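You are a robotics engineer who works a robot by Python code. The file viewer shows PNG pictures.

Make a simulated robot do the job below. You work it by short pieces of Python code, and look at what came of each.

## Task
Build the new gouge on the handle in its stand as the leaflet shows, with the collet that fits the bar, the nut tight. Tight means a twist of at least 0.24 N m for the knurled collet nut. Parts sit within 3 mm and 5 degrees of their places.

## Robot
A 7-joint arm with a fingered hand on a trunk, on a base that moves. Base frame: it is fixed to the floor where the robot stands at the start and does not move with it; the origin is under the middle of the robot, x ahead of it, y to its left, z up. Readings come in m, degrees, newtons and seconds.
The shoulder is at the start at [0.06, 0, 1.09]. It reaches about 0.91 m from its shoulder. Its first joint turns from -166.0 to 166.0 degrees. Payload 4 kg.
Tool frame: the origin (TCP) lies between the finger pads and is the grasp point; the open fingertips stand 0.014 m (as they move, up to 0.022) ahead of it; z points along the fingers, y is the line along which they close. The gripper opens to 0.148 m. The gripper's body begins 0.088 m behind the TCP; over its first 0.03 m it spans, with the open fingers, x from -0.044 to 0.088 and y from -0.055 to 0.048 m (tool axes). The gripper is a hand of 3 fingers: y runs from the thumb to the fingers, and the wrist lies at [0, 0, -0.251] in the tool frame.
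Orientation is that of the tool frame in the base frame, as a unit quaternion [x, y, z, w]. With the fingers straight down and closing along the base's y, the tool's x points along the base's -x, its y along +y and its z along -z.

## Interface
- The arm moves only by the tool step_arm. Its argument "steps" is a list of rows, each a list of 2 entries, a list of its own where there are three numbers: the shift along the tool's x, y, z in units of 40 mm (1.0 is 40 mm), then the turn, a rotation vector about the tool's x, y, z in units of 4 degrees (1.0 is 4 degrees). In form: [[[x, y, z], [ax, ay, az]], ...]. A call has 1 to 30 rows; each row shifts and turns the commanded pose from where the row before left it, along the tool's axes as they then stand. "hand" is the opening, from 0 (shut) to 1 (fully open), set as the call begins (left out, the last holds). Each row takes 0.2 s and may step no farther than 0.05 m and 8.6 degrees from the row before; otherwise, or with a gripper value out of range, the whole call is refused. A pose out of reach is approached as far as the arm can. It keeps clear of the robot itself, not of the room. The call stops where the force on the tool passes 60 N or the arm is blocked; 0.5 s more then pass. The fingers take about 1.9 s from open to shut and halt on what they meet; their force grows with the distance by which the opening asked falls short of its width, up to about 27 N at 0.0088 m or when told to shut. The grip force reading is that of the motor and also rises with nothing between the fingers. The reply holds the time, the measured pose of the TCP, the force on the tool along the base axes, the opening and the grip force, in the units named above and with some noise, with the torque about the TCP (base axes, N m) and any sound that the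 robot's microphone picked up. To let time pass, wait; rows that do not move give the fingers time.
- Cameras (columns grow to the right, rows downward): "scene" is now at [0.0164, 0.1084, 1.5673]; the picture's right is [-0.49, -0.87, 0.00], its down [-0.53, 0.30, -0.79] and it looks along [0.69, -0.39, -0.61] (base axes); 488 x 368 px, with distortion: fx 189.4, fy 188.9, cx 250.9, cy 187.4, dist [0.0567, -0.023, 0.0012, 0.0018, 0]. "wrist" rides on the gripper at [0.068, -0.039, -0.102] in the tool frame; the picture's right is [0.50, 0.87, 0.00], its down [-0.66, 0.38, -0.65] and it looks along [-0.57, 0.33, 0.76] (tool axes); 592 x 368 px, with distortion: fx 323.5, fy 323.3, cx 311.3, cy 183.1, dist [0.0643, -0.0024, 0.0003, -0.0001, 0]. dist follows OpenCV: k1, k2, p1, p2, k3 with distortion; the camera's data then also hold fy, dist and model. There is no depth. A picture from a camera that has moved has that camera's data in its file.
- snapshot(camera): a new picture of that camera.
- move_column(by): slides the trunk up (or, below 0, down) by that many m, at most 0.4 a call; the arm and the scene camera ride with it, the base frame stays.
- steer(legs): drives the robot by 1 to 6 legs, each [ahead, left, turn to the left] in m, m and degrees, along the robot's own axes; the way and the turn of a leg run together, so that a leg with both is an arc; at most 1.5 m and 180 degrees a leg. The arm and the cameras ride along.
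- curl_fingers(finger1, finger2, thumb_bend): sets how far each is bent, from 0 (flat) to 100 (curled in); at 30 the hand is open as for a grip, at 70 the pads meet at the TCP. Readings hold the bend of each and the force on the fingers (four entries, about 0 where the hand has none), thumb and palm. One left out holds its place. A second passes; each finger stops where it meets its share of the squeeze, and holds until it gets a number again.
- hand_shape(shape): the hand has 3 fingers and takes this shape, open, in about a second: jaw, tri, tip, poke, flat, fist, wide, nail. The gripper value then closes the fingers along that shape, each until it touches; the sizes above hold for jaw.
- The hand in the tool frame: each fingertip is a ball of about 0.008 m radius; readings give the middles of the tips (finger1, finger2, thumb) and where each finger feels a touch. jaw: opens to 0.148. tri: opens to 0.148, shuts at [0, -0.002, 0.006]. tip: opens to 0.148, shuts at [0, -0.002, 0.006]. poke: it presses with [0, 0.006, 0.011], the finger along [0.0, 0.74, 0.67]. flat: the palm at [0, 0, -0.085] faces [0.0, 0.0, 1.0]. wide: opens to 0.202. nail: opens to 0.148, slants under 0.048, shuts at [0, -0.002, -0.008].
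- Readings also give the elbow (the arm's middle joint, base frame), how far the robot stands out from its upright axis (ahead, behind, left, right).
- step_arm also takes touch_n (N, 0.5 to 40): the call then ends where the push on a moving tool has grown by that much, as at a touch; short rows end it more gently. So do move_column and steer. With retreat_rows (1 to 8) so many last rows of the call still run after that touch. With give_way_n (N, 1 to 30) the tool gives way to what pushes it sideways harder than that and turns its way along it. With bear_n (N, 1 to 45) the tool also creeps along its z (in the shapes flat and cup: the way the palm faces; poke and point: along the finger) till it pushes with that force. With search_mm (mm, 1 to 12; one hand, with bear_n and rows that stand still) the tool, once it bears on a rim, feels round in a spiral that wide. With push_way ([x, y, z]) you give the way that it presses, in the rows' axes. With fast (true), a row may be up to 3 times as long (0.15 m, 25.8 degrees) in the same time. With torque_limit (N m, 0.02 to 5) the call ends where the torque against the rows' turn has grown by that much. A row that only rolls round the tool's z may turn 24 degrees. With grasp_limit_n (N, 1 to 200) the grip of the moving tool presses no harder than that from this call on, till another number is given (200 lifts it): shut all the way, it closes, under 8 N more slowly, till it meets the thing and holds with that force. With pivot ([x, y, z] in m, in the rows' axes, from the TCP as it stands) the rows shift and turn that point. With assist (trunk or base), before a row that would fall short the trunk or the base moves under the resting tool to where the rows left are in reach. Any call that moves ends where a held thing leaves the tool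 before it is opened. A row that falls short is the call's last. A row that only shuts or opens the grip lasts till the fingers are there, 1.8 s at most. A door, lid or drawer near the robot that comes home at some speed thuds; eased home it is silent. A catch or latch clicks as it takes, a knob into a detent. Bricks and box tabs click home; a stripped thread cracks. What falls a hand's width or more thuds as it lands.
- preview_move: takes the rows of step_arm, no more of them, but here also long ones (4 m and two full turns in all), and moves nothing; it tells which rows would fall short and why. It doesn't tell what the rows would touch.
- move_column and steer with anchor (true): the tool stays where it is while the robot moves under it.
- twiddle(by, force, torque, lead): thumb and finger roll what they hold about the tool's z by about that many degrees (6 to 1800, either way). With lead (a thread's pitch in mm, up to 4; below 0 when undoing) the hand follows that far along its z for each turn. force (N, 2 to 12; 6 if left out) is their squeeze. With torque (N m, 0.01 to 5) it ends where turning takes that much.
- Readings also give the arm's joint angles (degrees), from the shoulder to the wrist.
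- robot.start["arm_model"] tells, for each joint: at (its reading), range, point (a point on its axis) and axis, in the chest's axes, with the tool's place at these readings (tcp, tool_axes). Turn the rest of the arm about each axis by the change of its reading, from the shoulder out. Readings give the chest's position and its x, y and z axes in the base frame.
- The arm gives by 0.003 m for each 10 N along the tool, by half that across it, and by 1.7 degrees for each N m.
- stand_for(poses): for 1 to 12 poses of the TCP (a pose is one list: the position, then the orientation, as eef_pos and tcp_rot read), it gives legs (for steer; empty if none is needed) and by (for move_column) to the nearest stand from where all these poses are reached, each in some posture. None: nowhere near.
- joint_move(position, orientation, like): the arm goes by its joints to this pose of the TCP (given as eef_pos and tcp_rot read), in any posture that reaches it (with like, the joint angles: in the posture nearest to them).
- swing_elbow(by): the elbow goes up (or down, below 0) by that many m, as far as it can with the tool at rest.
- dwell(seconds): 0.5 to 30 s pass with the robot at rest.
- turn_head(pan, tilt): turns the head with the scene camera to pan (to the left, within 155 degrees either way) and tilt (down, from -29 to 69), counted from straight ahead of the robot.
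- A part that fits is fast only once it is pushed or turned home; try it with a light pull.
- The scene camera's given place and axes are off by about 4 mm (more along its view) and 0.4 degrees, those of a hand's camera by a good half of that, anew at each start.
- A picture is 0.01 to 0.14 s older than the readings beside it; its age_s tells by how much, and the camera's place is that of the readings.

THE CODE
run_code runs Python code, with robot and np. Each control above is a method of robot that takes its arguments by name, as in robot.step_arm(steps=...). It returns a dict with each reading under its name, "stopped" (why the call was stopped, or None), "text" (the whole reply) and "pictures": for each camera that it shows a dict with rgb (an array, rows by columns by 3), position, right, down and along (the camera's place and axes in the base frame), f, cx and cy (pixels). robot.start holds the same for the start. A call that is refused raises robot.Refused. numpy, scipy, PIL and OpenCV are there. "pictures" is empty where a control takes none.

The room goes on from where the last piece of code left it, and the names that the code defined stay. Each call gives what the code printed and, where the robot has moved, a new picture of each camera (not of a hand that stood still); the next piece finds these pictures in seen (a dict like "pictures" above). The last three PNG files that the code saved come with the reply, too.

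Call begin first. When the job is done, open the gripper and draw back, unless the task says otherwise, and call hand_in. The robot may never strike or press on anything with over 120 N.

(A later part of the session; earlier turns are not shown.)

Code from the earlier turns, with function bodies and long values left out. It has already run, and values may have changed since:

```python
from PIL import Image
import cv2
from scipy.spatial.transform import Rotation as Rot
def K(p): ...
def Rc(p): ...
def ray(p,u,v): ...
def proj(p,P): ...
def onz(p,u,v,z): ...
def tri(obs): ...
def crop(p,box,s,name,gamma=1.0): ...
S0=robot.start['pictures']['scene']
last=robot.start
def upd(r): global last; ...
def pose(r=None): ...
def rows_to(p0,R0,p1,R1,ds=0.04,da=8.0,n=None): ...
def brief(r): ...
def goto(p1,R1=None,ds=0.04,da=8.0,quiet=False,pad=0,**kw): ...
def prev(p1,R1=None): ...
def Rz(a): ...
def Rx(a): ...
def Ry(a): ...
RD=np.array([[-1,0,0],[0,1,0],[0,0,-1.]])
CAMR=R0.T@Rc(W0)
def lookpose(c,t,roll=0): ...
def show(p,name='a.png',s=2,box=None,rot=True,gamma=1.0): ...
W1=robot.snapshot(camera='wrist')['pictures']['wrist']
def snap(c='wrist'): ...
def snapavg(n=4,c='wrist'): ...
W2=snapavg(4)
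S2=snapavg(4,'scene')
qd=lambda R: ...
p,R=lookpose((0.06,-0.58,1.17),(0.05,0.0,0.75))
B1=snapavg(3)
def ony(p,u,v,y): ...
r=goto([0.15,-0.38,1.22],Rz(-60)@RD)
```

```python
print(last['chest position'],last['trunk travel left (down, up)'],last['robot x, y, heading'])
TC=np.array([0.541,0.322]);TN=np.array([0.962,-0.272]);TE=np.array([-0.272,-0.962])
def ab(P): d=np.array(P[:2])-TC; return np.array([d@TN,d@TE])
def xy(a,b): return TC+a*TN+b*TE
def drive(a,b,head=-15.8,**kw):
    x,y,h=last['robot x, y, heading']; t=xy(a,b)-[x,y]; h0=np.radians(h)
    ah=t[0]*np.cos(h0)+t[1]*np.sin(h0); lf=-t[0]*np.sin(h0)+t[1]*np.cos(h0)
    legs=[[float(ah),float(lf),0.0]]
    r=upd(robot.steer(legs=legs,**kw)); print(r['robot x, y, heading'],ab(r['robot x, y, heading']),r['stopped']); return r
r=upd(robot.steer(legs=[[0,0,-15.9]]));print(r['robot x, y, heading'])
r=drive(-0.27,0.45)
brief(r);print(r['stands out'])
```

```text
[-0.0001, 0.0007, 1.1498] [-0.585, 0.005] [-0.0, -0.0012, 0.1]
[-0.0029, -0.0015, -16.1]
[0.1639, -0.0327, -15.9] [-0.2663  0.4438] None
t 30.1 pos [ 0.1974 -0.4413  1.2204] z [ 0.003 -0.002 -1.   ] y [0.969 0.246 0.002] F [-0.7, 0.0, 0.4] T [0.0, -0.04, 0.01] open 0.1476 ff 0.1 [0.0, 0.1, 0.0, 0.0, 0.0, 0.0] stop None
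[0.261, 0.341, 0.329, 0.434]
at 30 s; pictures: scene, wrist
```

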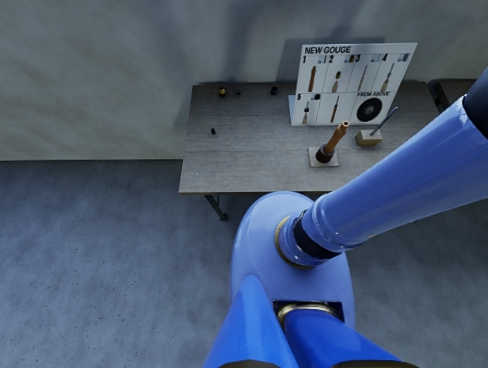

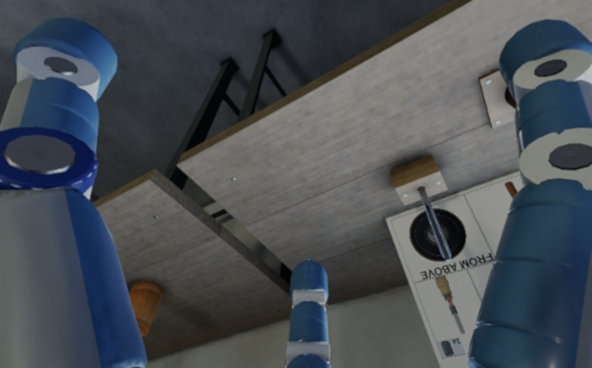

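```python
p,R=lookpose((0.56,-0.49,1.20),(0.73,-0.56,1.00))
r=goto(p+[-0.05,0,0.08],R)
r=goto(p,R)
L1=snapavg(4);show(L1,'a.png',s=3,box=(100,0,500,300),gamma=0.8)
p,R=lookpose((0.57,-0.36,1.215),(0.73,-0.40,0.98))
r=goto(p,R)
L2=snapavg(4);show(L2,'b.png',s=3,box=(100,0,500,300),gamma=0.8)
```

```text
t 32.7 pos [ 0.5865 -0.5239  1.1798] z [ 0.026 -0.011 -1.   ] y [0.798 0.602 0.014] F [-0.9, -0.2, -0.2] T [0.01, 0.0, -0.02] open 0.1476 ff 0.0 [0.0, 0.1, 0.1, 0.0, 0.0, 0.1] stop None
t 33.8 pos [ 0.6377 -0.5231  1.1017] z [ 0.033 -0.01  -0.999] y [0.793 0.609 0.02 ] F [0.0, -0.4, 0.5] T [0.02, -0.04, 0.01] open 0.1476 ff 0.1 [0.1, 0.0, 0.1, 0.0, 0.0, 0.0] stop None
t 35.1 pos [ 0.6359 -0.3771  1.1046] z [-0.099  0.023 -0.995] y [ 0.692  0.72  -0.052] F [0.2, 0.8, -0.2] T [0.0, 0.0, 0.0] open 0.1476 ff 0.1 [0.0, 0.1, 0.0, 0.0, 0.1, 0.1] stop None
at 35 s; pictures: scene, wrist, a.png, b.png
```

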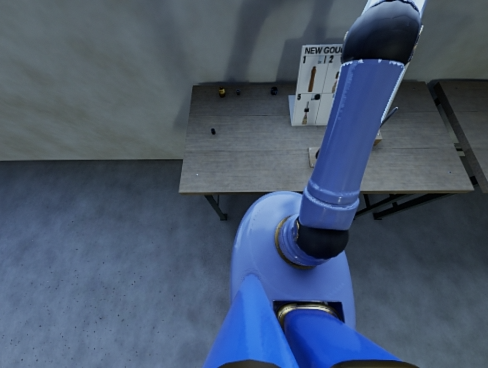

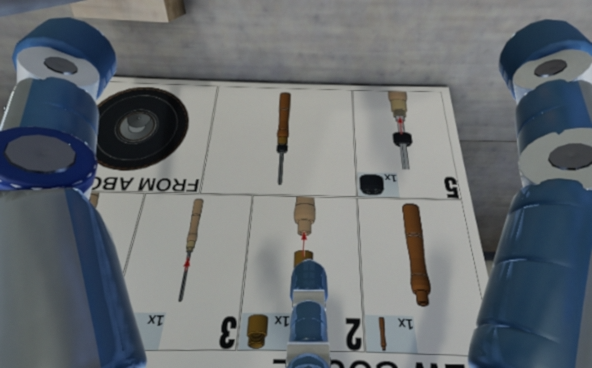

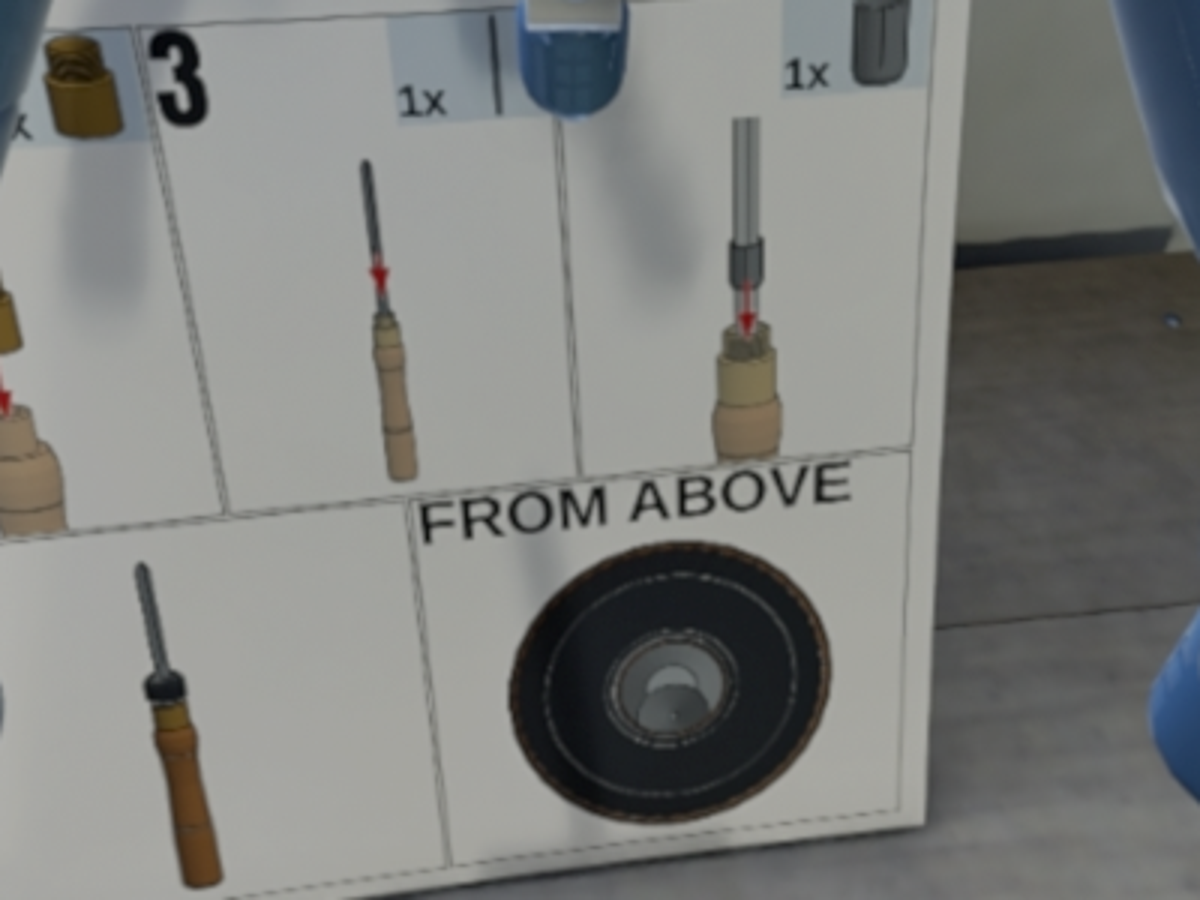

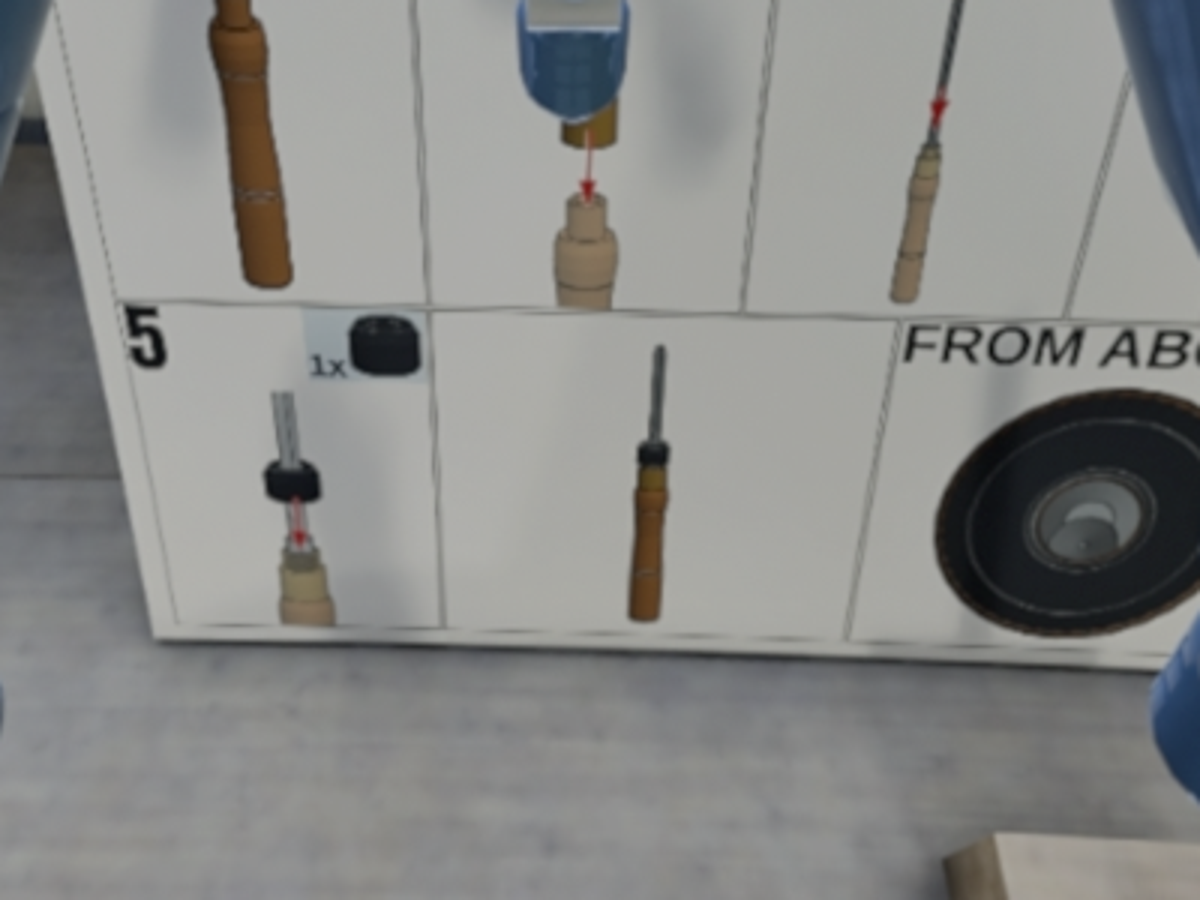

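```python
# leaflet corners
def unz(x,y,box,s): return (box[2]-x/s-0.5, box[3]-y/s-0.5)
bx=(100,0,500,300)
BRp=tri([(L1,*unz(923,823,bx,3)),(W1,177,90)]);BLp=tri([(L2,*unz(153,638,bx,3)),(W1,457.5,92)]);TLp=tri([(S0,237,149),(W1,477,304),(W2,592-0,258)][:2])
print(BRp,BLp,TLp)
BL=BLp[0];ex=BRp[0]-BL;Wd=np.linalg.norm(ex);ex/=Wd;ey=TLp[0]-BL;ey-=ex*(ey@ex);Ht=np.linalg.norm(ey);ey/=Ht;print(Wd,Ht,ex,ey)
def rect(p,o,ex,ey,w,h,res):
    us,vs=np.meshgrid(np.arange(0,w,res),np.arange(h,0,-res))
    P=o+us[...,None]*ex+vs[...,None]*ey
    uv=proj(p,P.reshape(-1,3)).reshape(us.shape+(2,)).astype(np.float32)
    return cv2.remap(p['rgb'],uv[...,0],uv[...,1],cv2.INTER_CUBIC)
Image.fromarray(rect(L2,BL,ex,ey,Wd,Ht,0.0003)).save('a.png')
Image.fromarray(rect(L1,BL,ex,ey,Wd,Ht,0.0003)).save('b.png')
```

```text
(array([ 0.6184, -0.6463,  0.839 ]), array([0.0005, 0.0005])) (array([ 0.7303, -0.2379,  0.8404]), array([0.0008, 0.0008])) (array([ 0.8684, -0.2808,  1.1071]), array([0.0003, 0.0003]))
0.4233882391738216 0.30341784585527876 [-0.2643 -0.9644 -0.0033] [ 0.4586 -0.1287  0.8793]
at 35 s; pictures: a.png, b.png
```

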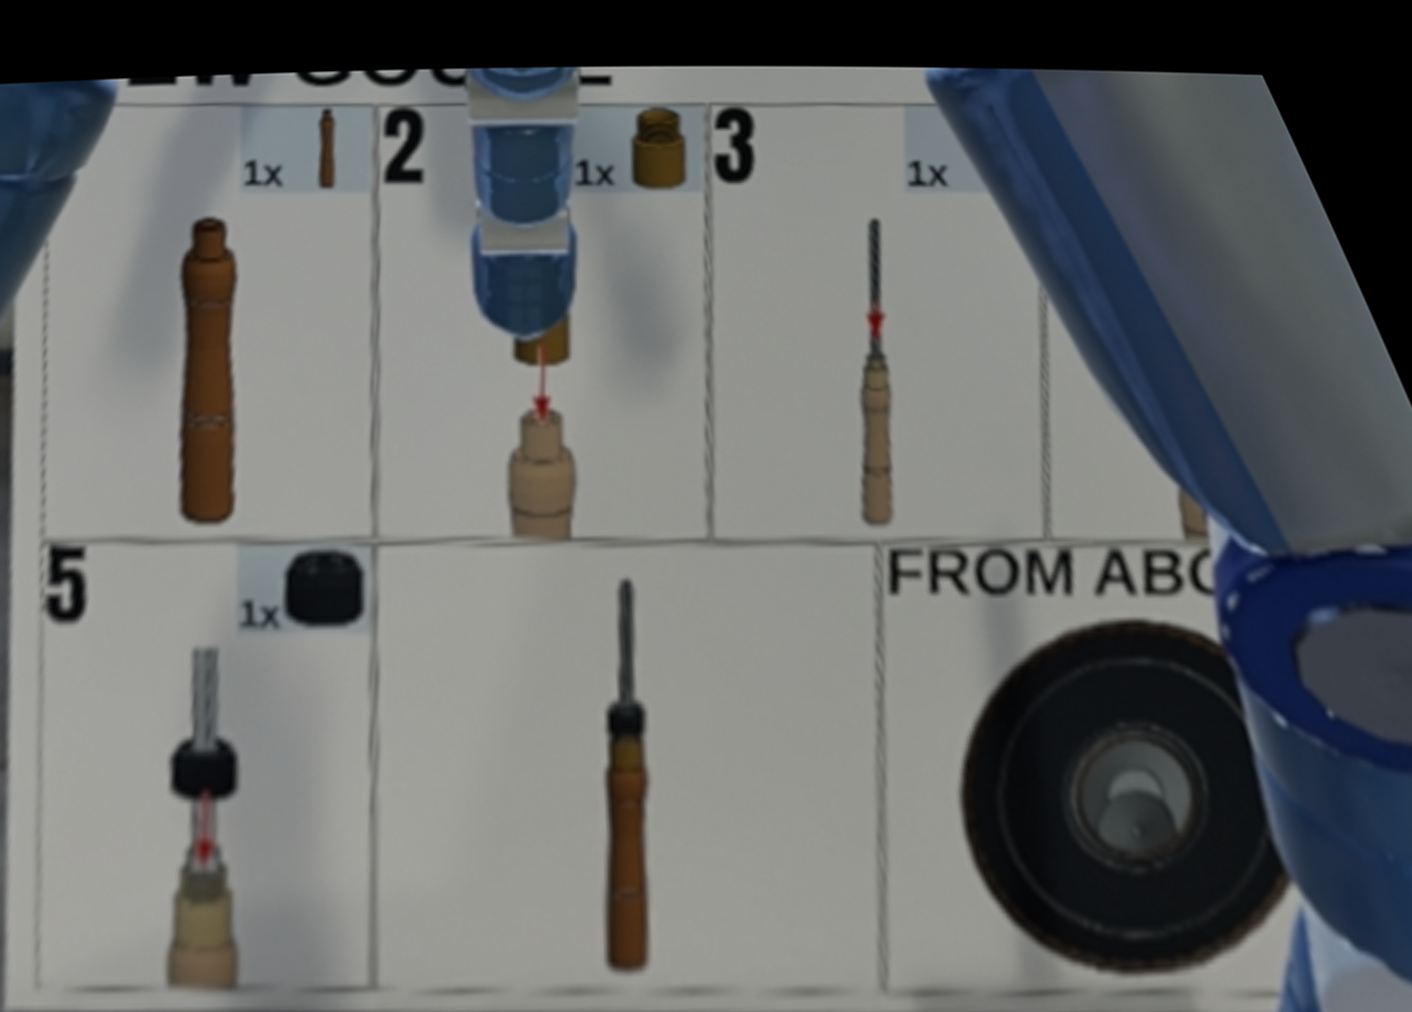

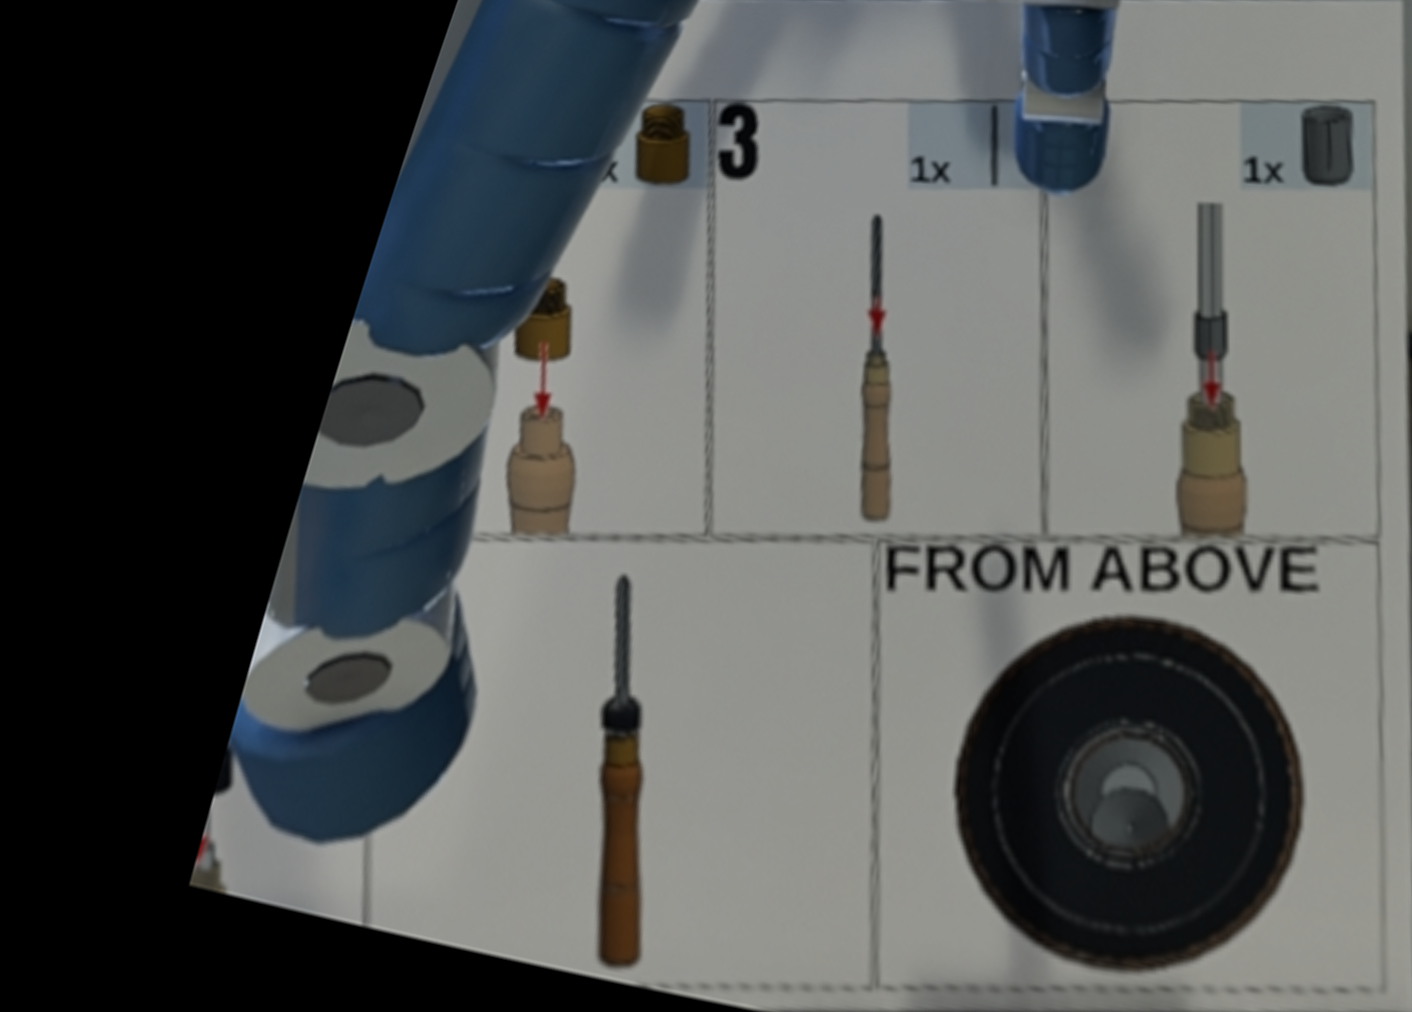

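```python
H=np.array([0.5305,-0.314,1.060])
def shot(n=3):
    rs=[robot.snapshot(camera='wrist') for i in range(n)]
    ps=[r['pictures']['wrist'] for r in rs]
    p=dict(ps[-1]); p['rgb']=np.mean([q['rgb'].astype(float) for q in ps],0).round().astype(np.uint8)
    for k in('position','right','down','along'): p[k]=np.mean([q[k] for q in ps],0)
    try:
        p['tp']=np.mean([r['eef_pos'] for r in rs],0); p['tR']=Rot.from_quat([r['tcp_rot'] for r in rs]).mean().as_matrix()
    except Exception as e:
        p['tp'],p['tR']=pose()
    return p
r=robot.snapshot(camera='wrist');print(r.keys())
r=goto([0.6,-0.35,1.16],Rz(-45)@RD)
HV=[]
for yaw in(-45,-115,-185,-255):
    r=goto(H+[0,0,0.04],Rz(yaw)@RD,pad=2);print(r['joint angles'],r['chest position'])
    HV.append(shot())
def sheet(ps,pts,half=60,s=4,name='a.png',rot=False,gamma=1.0,cols=None):
    ims=[]
    for p,P in zip(ps,pts):
        u,v=proj(p,P) if len(P)==3 else P
        u=int(round(u));v=int(round(v));a=p['rgb']
        if gamma!=1: a=(255*(a/255.)**gamma).astype(np.uint8)
        im=Image.fromarray(a).crop((u-half,v-half,u+half,v+half)).resize((2*half*s,2*half*s),Image.BICUBIC)
        ims.append(im.rotate(180) if rot else im); print('origin',u-half,v-half)
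    cols=cols or (2 if len(ims)<=4 else 3); w=2*half*s
    o=Image.new('RGB',(w*min(cols,len(ims)),w*((len(ims)+cols-1)//cols)))
    for i,im in enumerate(ims): o.paste(im,(w*(i%cols),w*(i//cols)))
    o.save(name)
sheet(HV,[H]*4)
```

```text
dict_keys(['stopped', 'text', 'taken', 'pictures'])
t 36.0 pos [ 0.6004 -0.3479  1.1603] z [ 0.005  0.002 -1.   ] y [0.709 0.705 0.005] F [0.7, -0.6, 1.0] T [0.03, 0.01, -0.02] open 0.1476 ff 0.0 [0.0, 0.0, 0.1, 0.0, 0.1, 0.0] stop None
t 37.0 pos [ 0.5307 -0.3154  1.1001] z [-0.002 -0.004 -1.   ] y [ 0.703  0.711 -0.004] F [-0.3, -0.4, 0.3] T [0.0, 0.02, -0.01] open 0.1476 ff 0.0 [0.0, 0.0, 0.1, 0.0, 0.0, 0.0] stop None
[-3.2, 13.9, -31.6, 106.3, 7.9, 62.0, -92.7] [0.1614, -0.035, 1.1504]
t 39.3 pos [ 0.5292 -0.3136  1.1003] z [-0.004 -0.    -1.   ] y [ 0.907 -0.421 -0.004] F [0.2, 0.8, -0.3] T [0.04, 0.0, 0.02] open 0.1476 ff 0.0 [0.0, 0.1, 0.0, 0.0, 0.1, 0.0] stop None
[-13.5, 15.8, -44.1, 106.3, 12.0, 63.0, -26.0] [0.161, -0.0349, 1.1499]
t 41.6 pos [ 0.531  -0.3136  1.1002] z [ 0.     0.002 -1.   ] y [-0.094 -0.996 -0.002] F [0.1, 0.1, -0.4] T [0.0, 0.03, 0.03] open 0.1476 ff 0.0 [0.0, 0.0, 0.0, 0.1, 0.1, 0.0] stop None
[-24.1, 19.8, -58.3, 106.2, 18.8, 64.3, 38.4] [0.1614, -0.036, 1.1492]
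t 44.1 pos [ 0.5304 -0.3147  1.0999] z [ 0.004  0.002 -1.   ] y [-0.966 -0.258 -0.004] F [-0.6, 0.4, 0.6] T [-0.01, -0.01, 0.01] open 0.1476 ff 0.1 [0.1, 0.0, 0.1, 0.1, 0.1, 0.1] stop None
[-33.8, 29.5, -75.5, 106.3, 31.0, 68.7, 96.9] [0.1608, -0.036, 1.152]
origin 252 57
origin 254 57
origin 249 54
origin 249 58
at 44 s; pictures: scene, wrist, a.png
```

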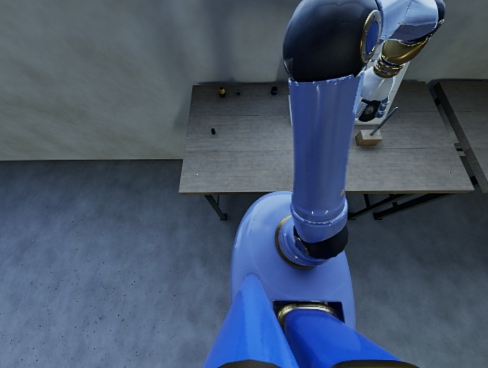

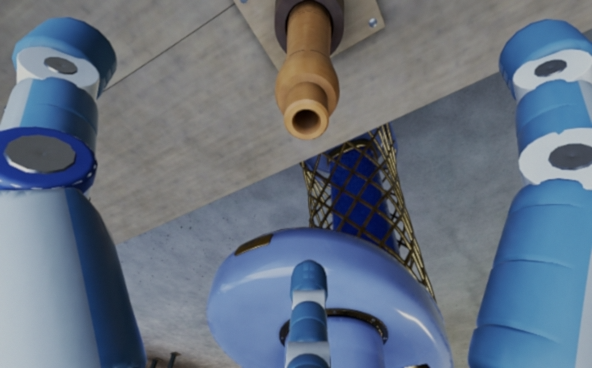

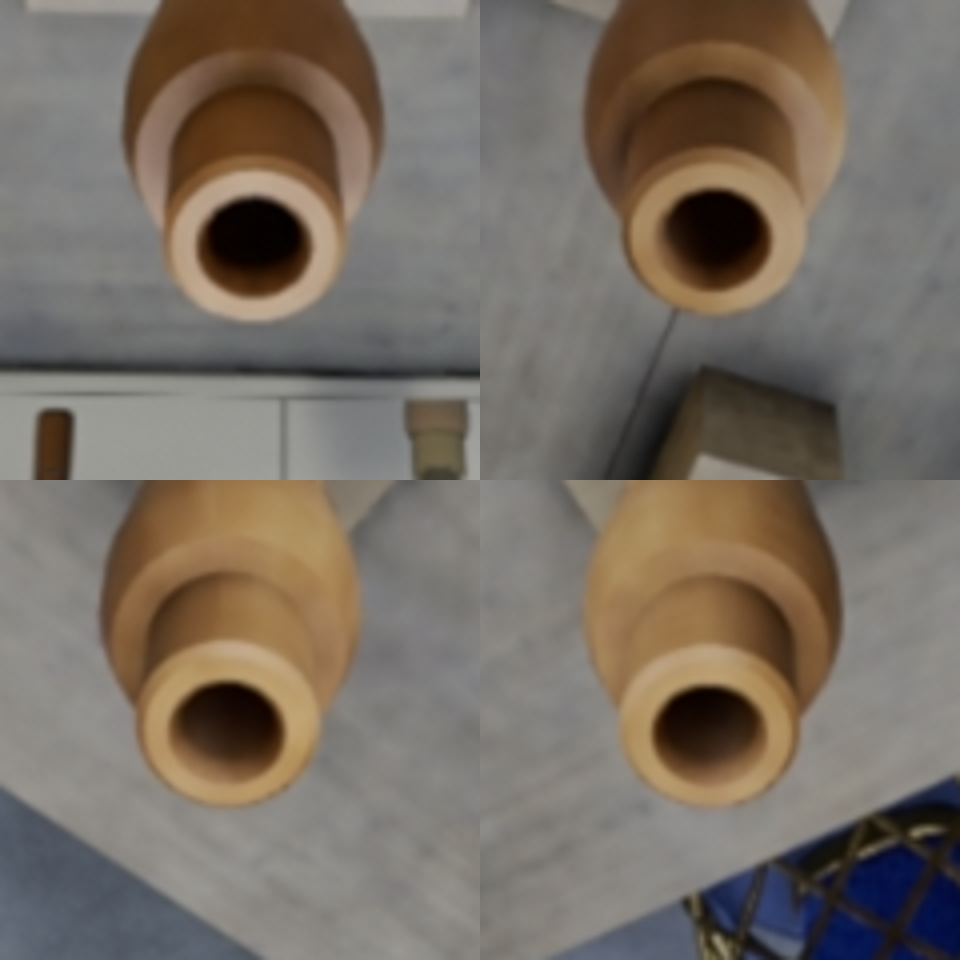

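```python
for i in range(5):
    p=snap(); print(p['position'],p['along'],p['right'])
for i in range(6):
    r=upd(robot.dwell(seconds=0.5)); p=snap();print(r['eef_pos'],r['tcp_rot'],r['joint angles'],r['chest position'],r['robot x, y, heading'],p['position'])
print(robot.snapshot(camera='wrist')['text'])
```

```text
[ 0.5856 -0.3713  1.2012] [-0.459   0.4631 -0.7581] [-0.7067 -0.7075 -0.0042]
[ 0.5856 -0.3713  1.2012] [-0.459   0.4631 -0.7581] [-0.7067 -0.7075 -0.0042]
[ 0.5856 -0.3713  1.2012] [-0.459   0.4631 -0.7581] [-0.7067 -0.7075 -0.0042]
[ 0.5856 -0.3713  1.2012] [-0.459   0.4631 -0.7581] [-0.7067 -0.7075 -0.0042]
[ 0.5856 -0.3713  1.2012] [-0.459   0.4631 -0.7581] [-0.7067 -0.7075 -0.0042]
[0.5303, -0.3148, 1.0999] [0.795, -0.607, 0.002, -0.002] [-33.8, 29.5, -75.5, 106.3, 31.0, 68.7, 96.8] [0.1607, -0.036, 1.152] [0.1636, -0.0327, -15.9] [ 0.5855 -0.3712  1.2012]
[0.5303, -0.3148, 1.0999] [0.795, -0.607, 0.002, -0.002] [-33.8, 29.5, -75.5, 106.3, 31.0, 68.7, 96.8] [0.1607, -0.036, 1.152] [0.1636, -0.0327, -15.9] [ 0.5856 -0.3712  1.2012]
[0.5303, -0.3148, 1.0999] [0.795, -0.607, 0.002, -0.002] [-33.8, 29.5, -75.5, 106.3, 31.0, 68.7, 96.8] [0.1607, -0.036, 1.152] [0.1636, -0.0327, -15.9] [ 0.5856 -0.3712  1.2013]
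[0.5303, -0.3148, 1.0999] [0.795, -0.607, 0.002, -0.002] [-33.8, 29.5, -75.5, 106.3, 31.0, 68.7, 96.8] [0.1607, -0.036, 1.152] [0.1636, -0.0327, -15.9] [ 0.5856 -0.3712  1.2012]
[0.5303, -0.3148, 1.0999] [0.795, -0.607, 0.002, -0.002] [-33.8, 29.5, -75.5, 106.3, 31.0, 68.7, 96.8] [0.1607, -0.036, 1.152] [0.1636, -0.0327, -15.9] [ 0.5856 -0.3712  1.2012]
[0.5303, -0.3148, 1.0999] [0.795, -0.607, 0.002, -0.002] [-33.8, 29.5, -75.5, 106.3, 31.0, 68.7, 96.8] [0.1607, -0.036, 1.152] [0.1636, -0.0327, -15.9] [ 0.5856 -0.3712  1.2012]
taken
at 47 s; pictures: scene, wrist
```

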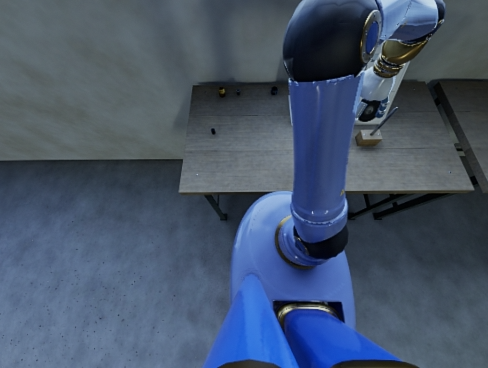

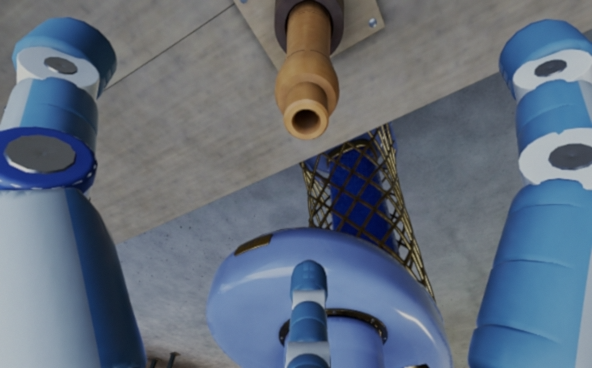

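```python
from scipy.optimize import least_squares, minimize
from scipy.ndimage import map_coordinates
def gray(p): return p['rgb'].astype(float).mean(2)
def circ(C,r,n=60,N=(0,0,1),a0=0,a1=360):
    N=np.array(N,float);N/=np.linalg.norm(N);e1=np.array([1.,0,0])-N*N[0];e1/=np.linalg.norm(e1);e2=np.cross(N,e1)
    t=np.radians(np.linspace(a0,a1,n,endpoint=False));return np.array(C)+r*(np.cos(t)[:,None]*e1+np.sin(t)[:,None]*e2)
def samp(g,uv): return map_coordinates(g,[uv[:,1],uv[:,0]],order=3,mode='nearest')
def fitcirc(p,C,r,sign=1,dr=0.0004,g=None):
    g=gray(p) if g is None else g
    def f(x):
        c=np.array([C[0]+x[0]/1000,C[1]+x[1]/1000,C[2]]);rr=r+x[2]/1000
        d=sign*(samp(g,proj(p,circ(c,rr+dr)))-samp(g,proj(p,circ(c,rr-dr))))
        return -np.mean(np.sign(d)*np.sqrt(np.abs(d)+1))
    best=min((minimize(f,[a,b,0],method='Nelder-Mead',options=dict(initial_simplex=np.array([a,b,0])+np.vstack([np.zeros(3),0.7*np.eye(3)]),xatol=0.01,fatol=0.001)) for a,b in[(0,0),(1,1),(-1,1),(1,-1),(-1,-1)]),key=lambda s:s.fun)
    x=best.x;return np.array([C[0]+x[0]/1000,C[1]+x[1]/1000,C[2]]),r+x[2]/1000,best.fun
obs=[]
for p,(u,v) in zip(HV,[(252+255/4,57+246/4),(254+237/4,57+239/4),(249+227/4,54+251/4),(249+230/4,58+256/4)]):
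    c,r_,f=fitcirc(p,onz(p,u-.5,v-.5,1.06),0.007);print(c,r_,f);obs.append((p,*proj(p,c)))
print(tri(obs))
```

```text
[ 0.5318 -0.313   1.06  ] 0.006883138106483011 -9.098826242491956
[ 0.5294 -0.3143  1.06  ] 0.00695092923037511 -7.717383795820257
[ 0.5282 -0.3129  1.06  ] 0.007086228119943969 -7.528983531676101
[ 0.5303 -0.3115  1.06  ] 0.007011906841630582 -7.438856346194198
(array([ 0.5301, -0.3126,  1.0627]), array([0.0002, 0.0009, 0.0005, 0.0011]))
at 47 s; pictures: none, as the robot has not moved
```

```python
H=np.array([0.5301,-0.3126,1.0627])
for yaw,off in[(-255,(0,0,0.012)),(-255,(0.0,0,0.04)),(-220,(0.02,0.02,0.08)),(-185,(0,0,0.012)),(-150,(0.0,0.03,0.03)),(-115,(0,0,0.012)),(-80,(-0.02,0.02,0.09)),(-45,(0,0,0.012)),(-45,(0,0,0.04)),(-45,(-0.06,0.015,0.03)),(-10,(-0.03,0.0,0.06)),(10,(0,0,0.012))]:
    r=goto(H+off,Rz(yaw)@RD,pad=2,quiet=True)
    HV.append(shot(2)); print(r['eef_pos'],r['chest position'],r['stopped'])
obs=[]
for p in HV:
    c,r_,f=fitcirc(p,H,0.0069);print(c,round(r_,5),round(f,1));obs.append((p,*proj(p,c)))
print(tri(obs))
```

```text
[0.531, -0.3123, 1.0745] [0.1607, -0.0361, 1.152] None
[0.5314, -0.3118, 1.1033] [0.1612, -0.0361, 1.1519] None
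[0.5483, -0.2927, 1.1448] [0.1607, -0.036, 1.1515] None
[0.5307, -0.3138, 1.0725] [0.1607, -0.036, 1.1515] None
[0.5298, -0.2806, 1.0928] [0.1607, -0.0361, 1.1515] None
[0.5306, -0.3148, 1.0747] [0.1608, -0.036, 1.1517] None
[0.5092, -0.2914, 1.1535] [0.1607, -0.0361, 1.1517] None
[0.531, -0.3126, 1.0742] [0.1608, -0.0361, 1.1517] None
[0.5305, -0.3137, 1.1028] [0.1611, -0.0362, 1.1517] None
[0.4676, -0.2987, 1.0917] [0.161, -0.0361, 1.1517] None
[0.5006, -0.3114, 1.1236] [0.1607, -0.0361, 1.1517] None
[0.531, -0.3114, 1.0753] [0.1609, -0.0362, 1.1521] None
[ 0.5303 -0.3127  1.0627] 0.00675 -9.2
[ 0.5293 -0.3128  1.0627] 0.00682 -7.8
[ 0.5296 -0.3124  1.0627] 0.00695 -7.6
[ 0.5314 -0.3126  1.0627] 0.00687 -7.5
[ 0.5319 -0.3127  1.0627] 0.00691 -7.4
[ 0.5313 -0.3117  1.0627] 0.00696 -7.3
[ 0.5299 -0.3099  1.0627] 0.00693 -7.2
[ 0.5302 -0.3127  1.0627] 0.00689 -7.5
[ 0.5291 -0.3112  1.0627] 0.0068 -7.3
[ 0.5295 -0.3128  1.0627] 0.00682 -7.8
[ 0.5286 -0.3139  1.0627] 0.00674 -8.1
[ 0.5298 -0.3138  1.0627] 0.00678 -9.2
[ 0.5295 -0.3143  1.0627] 0.00679 -8.9
[ 0.5266 -0.3131  1.0627] 0.0068 -8.2
[ 0.5298 -0.3142  1.0627] 0.00675 -8.3
[ 0.5316 -0.3141  1.0627] 0.00687 -8.4
(array([ 0.53  , -0.3129,  1.062 ]), array([0.0006, 0.0007, 0.0008, 0.0012, 0.0016, 0.0018, 0.003 , 0.0002,
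       0.0015, 0.0006, 0.0017, 0.001 , 0.0015, 0.002 , 0.0013, 0.0021]))
at 63 s; pictures: scene, wrist
```

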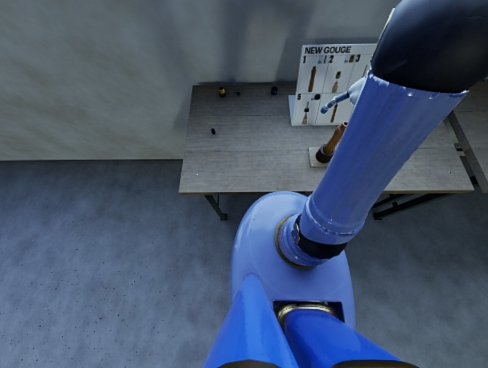

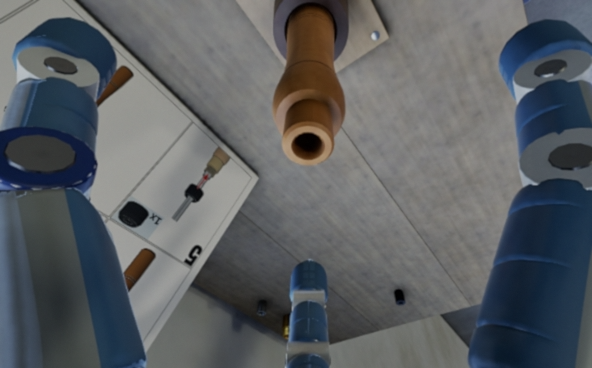

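```python
def corr(p,x):
    q=dict(p);C=Rc(p);q['position']=np.array(p['position'])+C@(np.array(x[:3])/1000);C2=C@Rot.from_rotvec(np.radians(x[3:6])).as_matrix()
    q['right'],q['down'],q['along']=C2.T;return q
def res(x):
    P=H+x[6:9]/1000;o=[]
    for p,u,v in obs:
        q=corr(p,x);oo,d=ray(q,u,v);w=(P-oo);e=w-d*(w@d);o+=list((Rc(q).T@e)[:2]*1000/0.5)
    return np.array(o+list(x[:3]/2.5)+list(x[3:6]/0.25))
s=least_squares(res,np.zeros(9));print(s.x);print((res(s.x)[:-6]*0.5).reshape(-1,2).round(2))
J=s.jac;print(np.sqrt(np.diag(np.linalg.inv(J.T@J))))
for p in HV: print(p['tR'].T@(p['position']-p['tp']))
```

```text
[ 0.3076 -2.8279 -2.3577 -0.1332  0.3033  0.05    0.277  -0.2691 -5.6216]
[[-1.41  0.17]
 [-0.12  0.26]
 [-0.31 -0.3 ]
 [-0.18  0.45]
 [ 0.2   0.27]
 [ 0.37 -0.03]
 [ 0.79 -0.56]
 [-0.73 -0.55]
 [ 0.04 -0.3 ]
 [-0.16 -0.29]
 [ 0.44  0.27]
 [-0.02 -0.25]
 [ 0.35  0.5 ]
 [-0.18  0.4 ]
 [ 0.17  0.41]
 [ 0.77 -0.56]]
[0.5604 1.7473 1.981  0.1835 0.1866 0.2152 0.1468 0.1378 2.7349]
[ 0.0683 -0.0387 -0.0997]
[ 0.0679 -0.039  -0.101 ]
[ 0.0678 -0.0377 -0.1023]
[ 0.0688 -0.0392 -0.1012]
[ 0.0695 -0.0381 -0.102 ]
[ 0.069  -0.0379 -0.1018]
[ 0.0665 -0.0389 -0.1   ]
[ 0.0674 -0.0376 -0.1012]
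[ 0.066  -0.0378 -0.1016]
[ 0.0677 -0.0396 -0.1014]
[ 0.0669 -0.0414 -0.1001]
[ 0.0674 -0.0406 -0.1002]
[ 0.0687 -0.041  -0.1012]
[ 0.0698 -0.04   -0.1026]
[ 0.0688 -0.0401 -0.1013]
[ 0.0679 -0.0401 -0.1005]
at 63 s; pictures: none, as the robot has not moved
```

```python
def rel():
    p=snap();tp,tR=pose();return tR.T@(p['position']-tp), np.degrees(Rot.from_matrix(CAMR.T@tR.T@Rc(p)).as_rotvec())
for off in[(0,0.04,0.04),(0,0,0.04),(0,-0.04,0.04),(0,0,0.04),(0,0,0.08),(0,0,0.04)]:
    r=goto(H+off,Rz(-20)@RD,pad=2,quiet=True);print(r['eef_pos'],r['joint angles'],*rel())
    r=upd(robot.dwell(seconds=1));print(r['eef_pos'],r['joint angles'],*rel())
    p=shot(2);c,r_,f=fitcirc(p,H,0.0069);print('   ',c,round(r_,5))
```

```text
[0.5297, -0.2734, 1.1033] [-11.6, 9.4, -34.3, 111.1, 6.0, 61.4, -111.0] [ 0.0683 -0.0404 -0.1019] [-0.027  -0.0781  0.2622]
[0.5295, -0.2733, 1.1034] [-11.6, 9.5, -34.3, 111.1, 6.1, 61.4, -111.2] [ 0.0681 -0.0398 -0.101 ] [-0.0708  0.0454  0.1475]
    [ 0.5303 -0.3126  1.0627] 0.00684
[0.5308, -0.3134, 1.1017] [-6.2, 14.3, -35.1, 106.0, 9.2, 62.7, -118.2] [ 0.0682 -0.0403 -0.1006] [ 0.0293 -0.0687  0.2346]
[0.5308, -0.3134, 1.1017] [-6.3, 14.3, -35.1, 106.0, 9.1, 62.7, -118.2] [ 0.0683 -0.0404 -0.1004] [-0.0924 -0.0327  0.1261]
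    [ 0.5299 -0.3147  1.0627] 0.00676
[0.5311, -0.3522, 1.1033] [-0.6, 18.5, -35.2, 100.5, 12.0, 64.6, -124.3] [ 0.0686 -0.0395 -0.1002] [-0.0239 -0.2097  0.367 ]
[0.5309, -0.3518, 1.1035] [-0.7, 18.5, -35.2, 100.6, 12.0, 64.5, -124.3] [ 0.0684 -0.0399 -0.1002] [-0.0617 -0.0193  0.2453]
    [ 0.5308 -0.3149  1.0627] 0.00682
[0.5311, -0.3124, 1.1028] [-5.7, 13.7, -34.3, 106.5, 8.5, 62.4, -118.2] [ 0.0696 -0.0416 -0.1012] [-0.1375  0.0726  0.1592]
[0.5314, -0.3128, 1.1024] [-5.7, 13.8, -34.3, 106.4, 8.5, 62.4, -118.3] [ 0.0695 -0.0414 -0.1013] [-0.0665  0.0359  0.1343]
    [ 0.5311 -0.3144  1.0627] 0.00681
[0.5283, -0.3129, 1.1425] [-6.2, 11.0, -34.4, 102.2, 6.5, 68.9, -116.0] [ 0.0691 -0.0388 -0.1004] [-0.0989 -0.0337  0.1192]
[0.5283, -0.3131, 1.1424] [-6.2, 11.0, -34.4, 102.1, 6.5, 68.9, -116.0] [ 0.0691 -0.0388 -0.1004] [-0.0912 -0.0329  0.1266]
    [ 0.5306 -0.3136  1.0627] 0.00675
[0.5313, -0.3119, 1.1023] [-7.5, 13.8, -36.2, 106.5, 9.0, 62.6, -118.0] [ 0.0687 -0.0395 -0.1019] [-0.1088 -0.0613  0.1752]
[0.5311, -0.3118, 1.1025] [-7.5, 13.8, -36.2, 106.5, 9.0, 62.6, -118.0] [ 0.0688 -0.0395 -0.1019] [-0.1285 -0.0697  0.1745]
    [ 0.5321 -0.3138  1.0627] 0.00683
at 75 s; pictures: scene, wrist
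```

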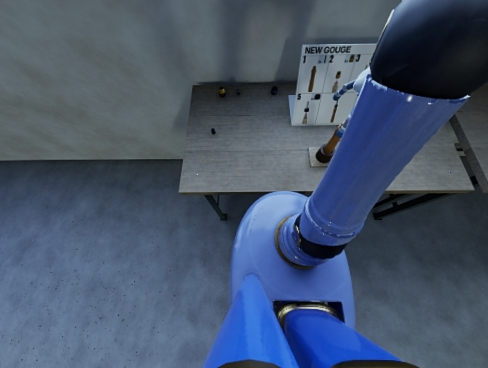

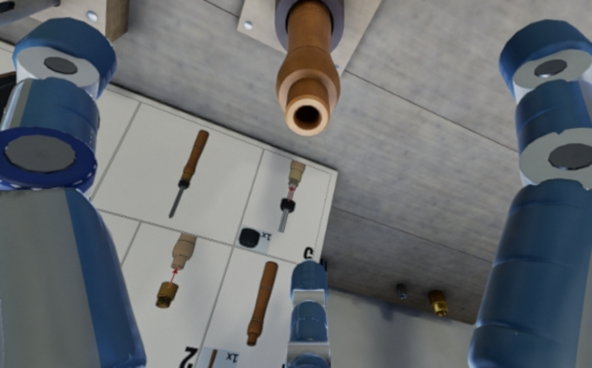

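```python
CAMP=np.mean([p['tR'].T@(p['position']-p['tp']) for p in HV],0)
CAMR=Rot.from_matrix([p['tR'].T@Rc(p) for p in HV]).mean().as_matrix();print(CAMP,CAMR)
B=np.array([0.551,-0.526,1.045])
r=goto([0.53,-0.42,1.13],Rz(-45)@RD,quiet=True)
BV=[]
for yaw in(-45,-135,-225):
    r=goto(B+[0,0,0.035],Rz(yaw)@RD,pad=3);print(r['joint angles'])
    BV.append(shot())
sheet(BV,[B-[0,0,0.04]]*3,half=90,s=3,cols=3,rot=True)
```

```text
[ 0.068  -0.0392 -0.1011] [[ 0.5    -0.6557 -0.5658]
 [ 0.866   0.3781  0.3271]
 [-0.0005 -0.6536  0.7569]]
t 77.6 pos [ 0.551  -0.527   1.0798] z [ 0.006 -0.    -1.   ] y [0.709 0.705 0.004] F [-0.1, 0.8, 0.9] T [0.0, -0.03, -0.03] open 0.1476 ff 0.1 [0.1, 0.0, 0.0, 0.1, 0.1, 0.0] stop None
[21.4, 47.0, -35.7, 60.8, 26.0, 79.0, -113.6]
t 80.6 pos [ 0.5501 -0.5267  1.0806] z [-0.002 -0.005 -1.   ] y [ 0.709 -0.705  0.002] F [-0.9, -0.5, -0.5] T [-0.01, 0.01, 0.02] open 0.1476 ff 0.1 [0.0, 0.0, 0.0, 0.0, 0.0, 0.1] stop None
[14.7, 51.9, -52.4, 60.5, 38.5, 83.2, -29.8]
t 83.7 pos [ 0.5516 -0.5272  1.0825] z [-0.003 -0.001 -1.   ] y [-0.707 -0.707  0.003] F [0.4, -0.1, 0.1] T [0.02, -0.02, -0.01] open 0.1476 ff 0.1 [0.0, 0.1, 0.0, 0.1, 0.0, 0.1] stop None
[10.9, 57.6, -66.1, 60.0, 50.5, 88.5, 55.7]
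origin 225 -4
origin 223 -11
origin 220 -6
at 84 s; pictures: scene, wrist, a.png
```

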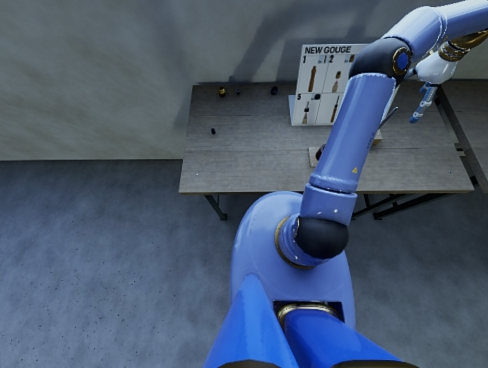

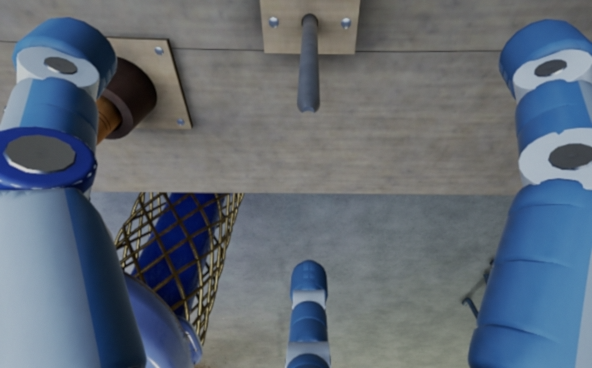

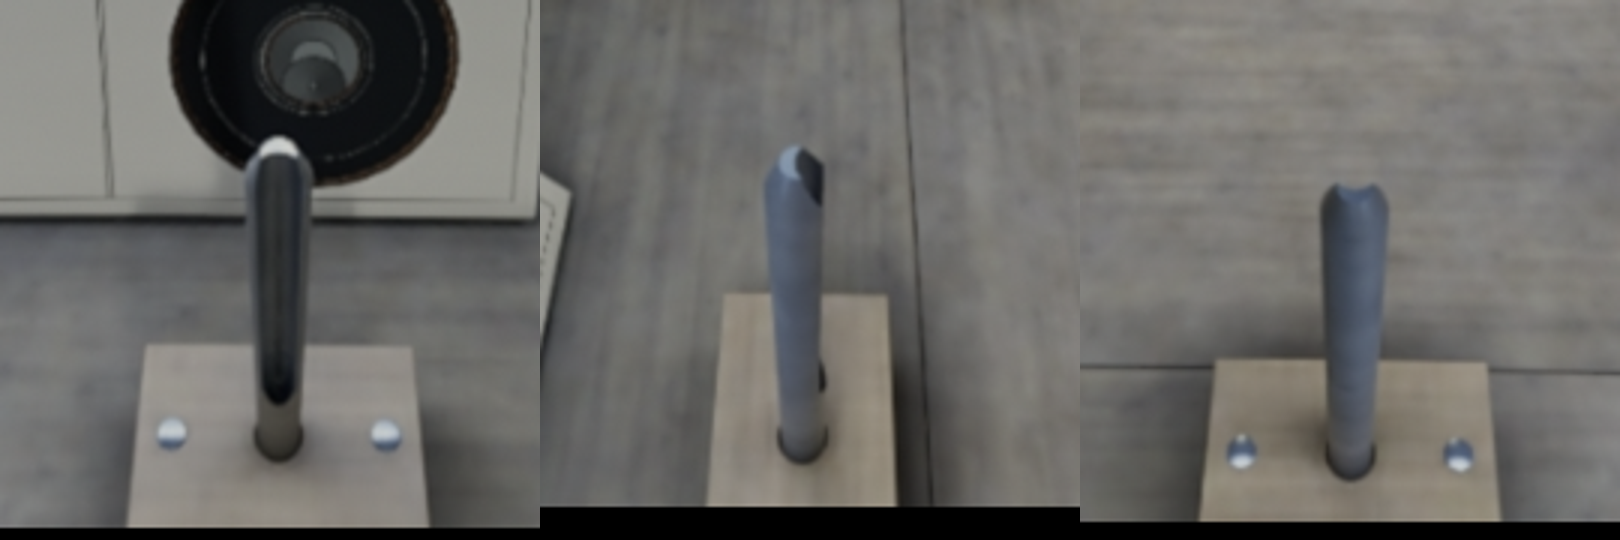

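```python
def uvr(o,x,y,half=90,s=3): return (o[0]+2*half-x/s-0.5,o[1]+2*half-y/s-0.5)
os_=[(225,-4),(223,-11),(220,-6)]
tip=tri([(BV[0],*uvr(os_[0],278,150)),(BV[1],*uvr(os_[1],799-540,160)),(BV[2],*uvr(os_[2],1354-1080,190))]);print(tip)
foot=tri([(BV[0],*uvr(os_[0],278,437)),(BV[1],*uvr(os_[1],803-540,440)),(BV[2],*uvr(os_[2],1351-1080,455))]);print(foot)
def edges_row(p,v,u0,u1):
    g=gray(p)[v-1:v+2,u0:u1].mean(0);return g.round()
for z in(1.0,0.98,0.95):
    P=np.array([foot[0][0],foot[0][1],z]);u,v=proj(BV[2],P);d=(P-BV[2]['position'])@Rc(BV[2])[:,2]
    a=BV[2]['rgb'][int(round(v))-1:int(round(v))+2,int(u)-15:int(u)+16].astype(float).mean(0)
    print(z,u,v,'mm/px',d/323.5*1000);print((a[:,2]-a[:,0]).round());print(a.mean(1).round())
```

```text
(array([ 0.5533, -0.5276,  1.0429]), array([0.001 , 0.0013, 0.0017]))
(array([ 0.5532, -0.5272,  0.8935]), array([0.0013, 0.0009, 0.0017]))
1.0 310.68343777552764 76.2512623580299 mm/px 0.5848884183709165
[ -7.  -5.  -2.   5.  15.  22.  27.  28.  28.  28.  28.  28.  27.  27.
  25.  25.  23.  21.  19.  16.  13.   9.   5.  -1.  -5.  -8. -10. -10.
 -10.  -9.  -9.]
[123. 124. 124. 114. 100.  96.  99. 102. 102. 101.  98.  96.  91.  87.
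  83.  79.  75.  72.  69.  66.  64.  60.  56.  69.  99. 116. 117. 116.
 116. 116. 116.]
0.98 310.7816958972531 63.09864126864022 mm/px 0.631623617267567
[-3. -3. -2.  2. 10. 18. 24. 26. 27. 27. 27. 26. 25. 25. 23. 22. 21. 19.
 16. 14. 11.  7.  2. -2. -4. -5. -6. -6. -6. -6. -6.]
[ 96.  96.  95.  93.  96. 101. 103. 103. 102. 100.  98.  95.  92.  88.
  85.  80.  77.  74.  71.  67.  64.  60.  59.  70.  85.  86.  85.  84.
  83.  84.  86.]
0.95 310.90477886077315 46.55453279899419 mm/px 0.7017264156125425
[-22. -23. -23. -22. -19. -10.   2.  13.  18.  21.  22.  23.  23.  21.
  21.  19.  17.  15.  12.   9.   5.  -1.  -9. -17. -21. -23. -23. -23.
 -22. -21. -21.]
[128. 126. 127. 127. 128. 123. 109. 102. 100.  99.  97.  96.  94.  90.
  86.  82.  79.  75.  72.  69.  65.  63.  81. 119. 130. 129. 127. 127.
 126. 126. 128.]
at 84 s; pictures: none, as the robot has not moved
```

```python
ZT=0.84
r=goto([0.53,-0.45,1.15],Rz(-135)@RD,quiet=True)
r=goto([0.58,-0.10,1.15],Rz(-45)@RD,quiet=True)
K1=np.array([0.7955,0.1226,0.85])
p,R=lookpose((0.66,0.07,1.05),(0.90,0.03,0.84))
prev(p,R)
r=goto(p,R,pad=3);print(r['joint angles'])
PV=[shot()];show(PV[0],s=2.5,gamma=0.8)
```

```text
every row is in reach
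fingertips at the last pose, as now bent (base frame): [[0.725, 0.131, 0.949], [0.833, 0.041, 0.966], [0.702, -0.009, 0.949]]
t 91.7 pos [0.7537 0.0552 0.9599] z [ 0.141 -0.021 -0.99 ] y [0.634 0.77  0.074] F [0.3, 0.4, 0.1] T [0.02, 0.01, -0.04] open 0.1476 ff 0.0 [0.1, 0.0, 0.0, 0.1, 0.1, 0.1] stop None
[-48.1, 42.4, -28.3, 91.0, 23.0, 44.5, -54.5]
at 92 s; pictures: scene, wrist, a.png
```

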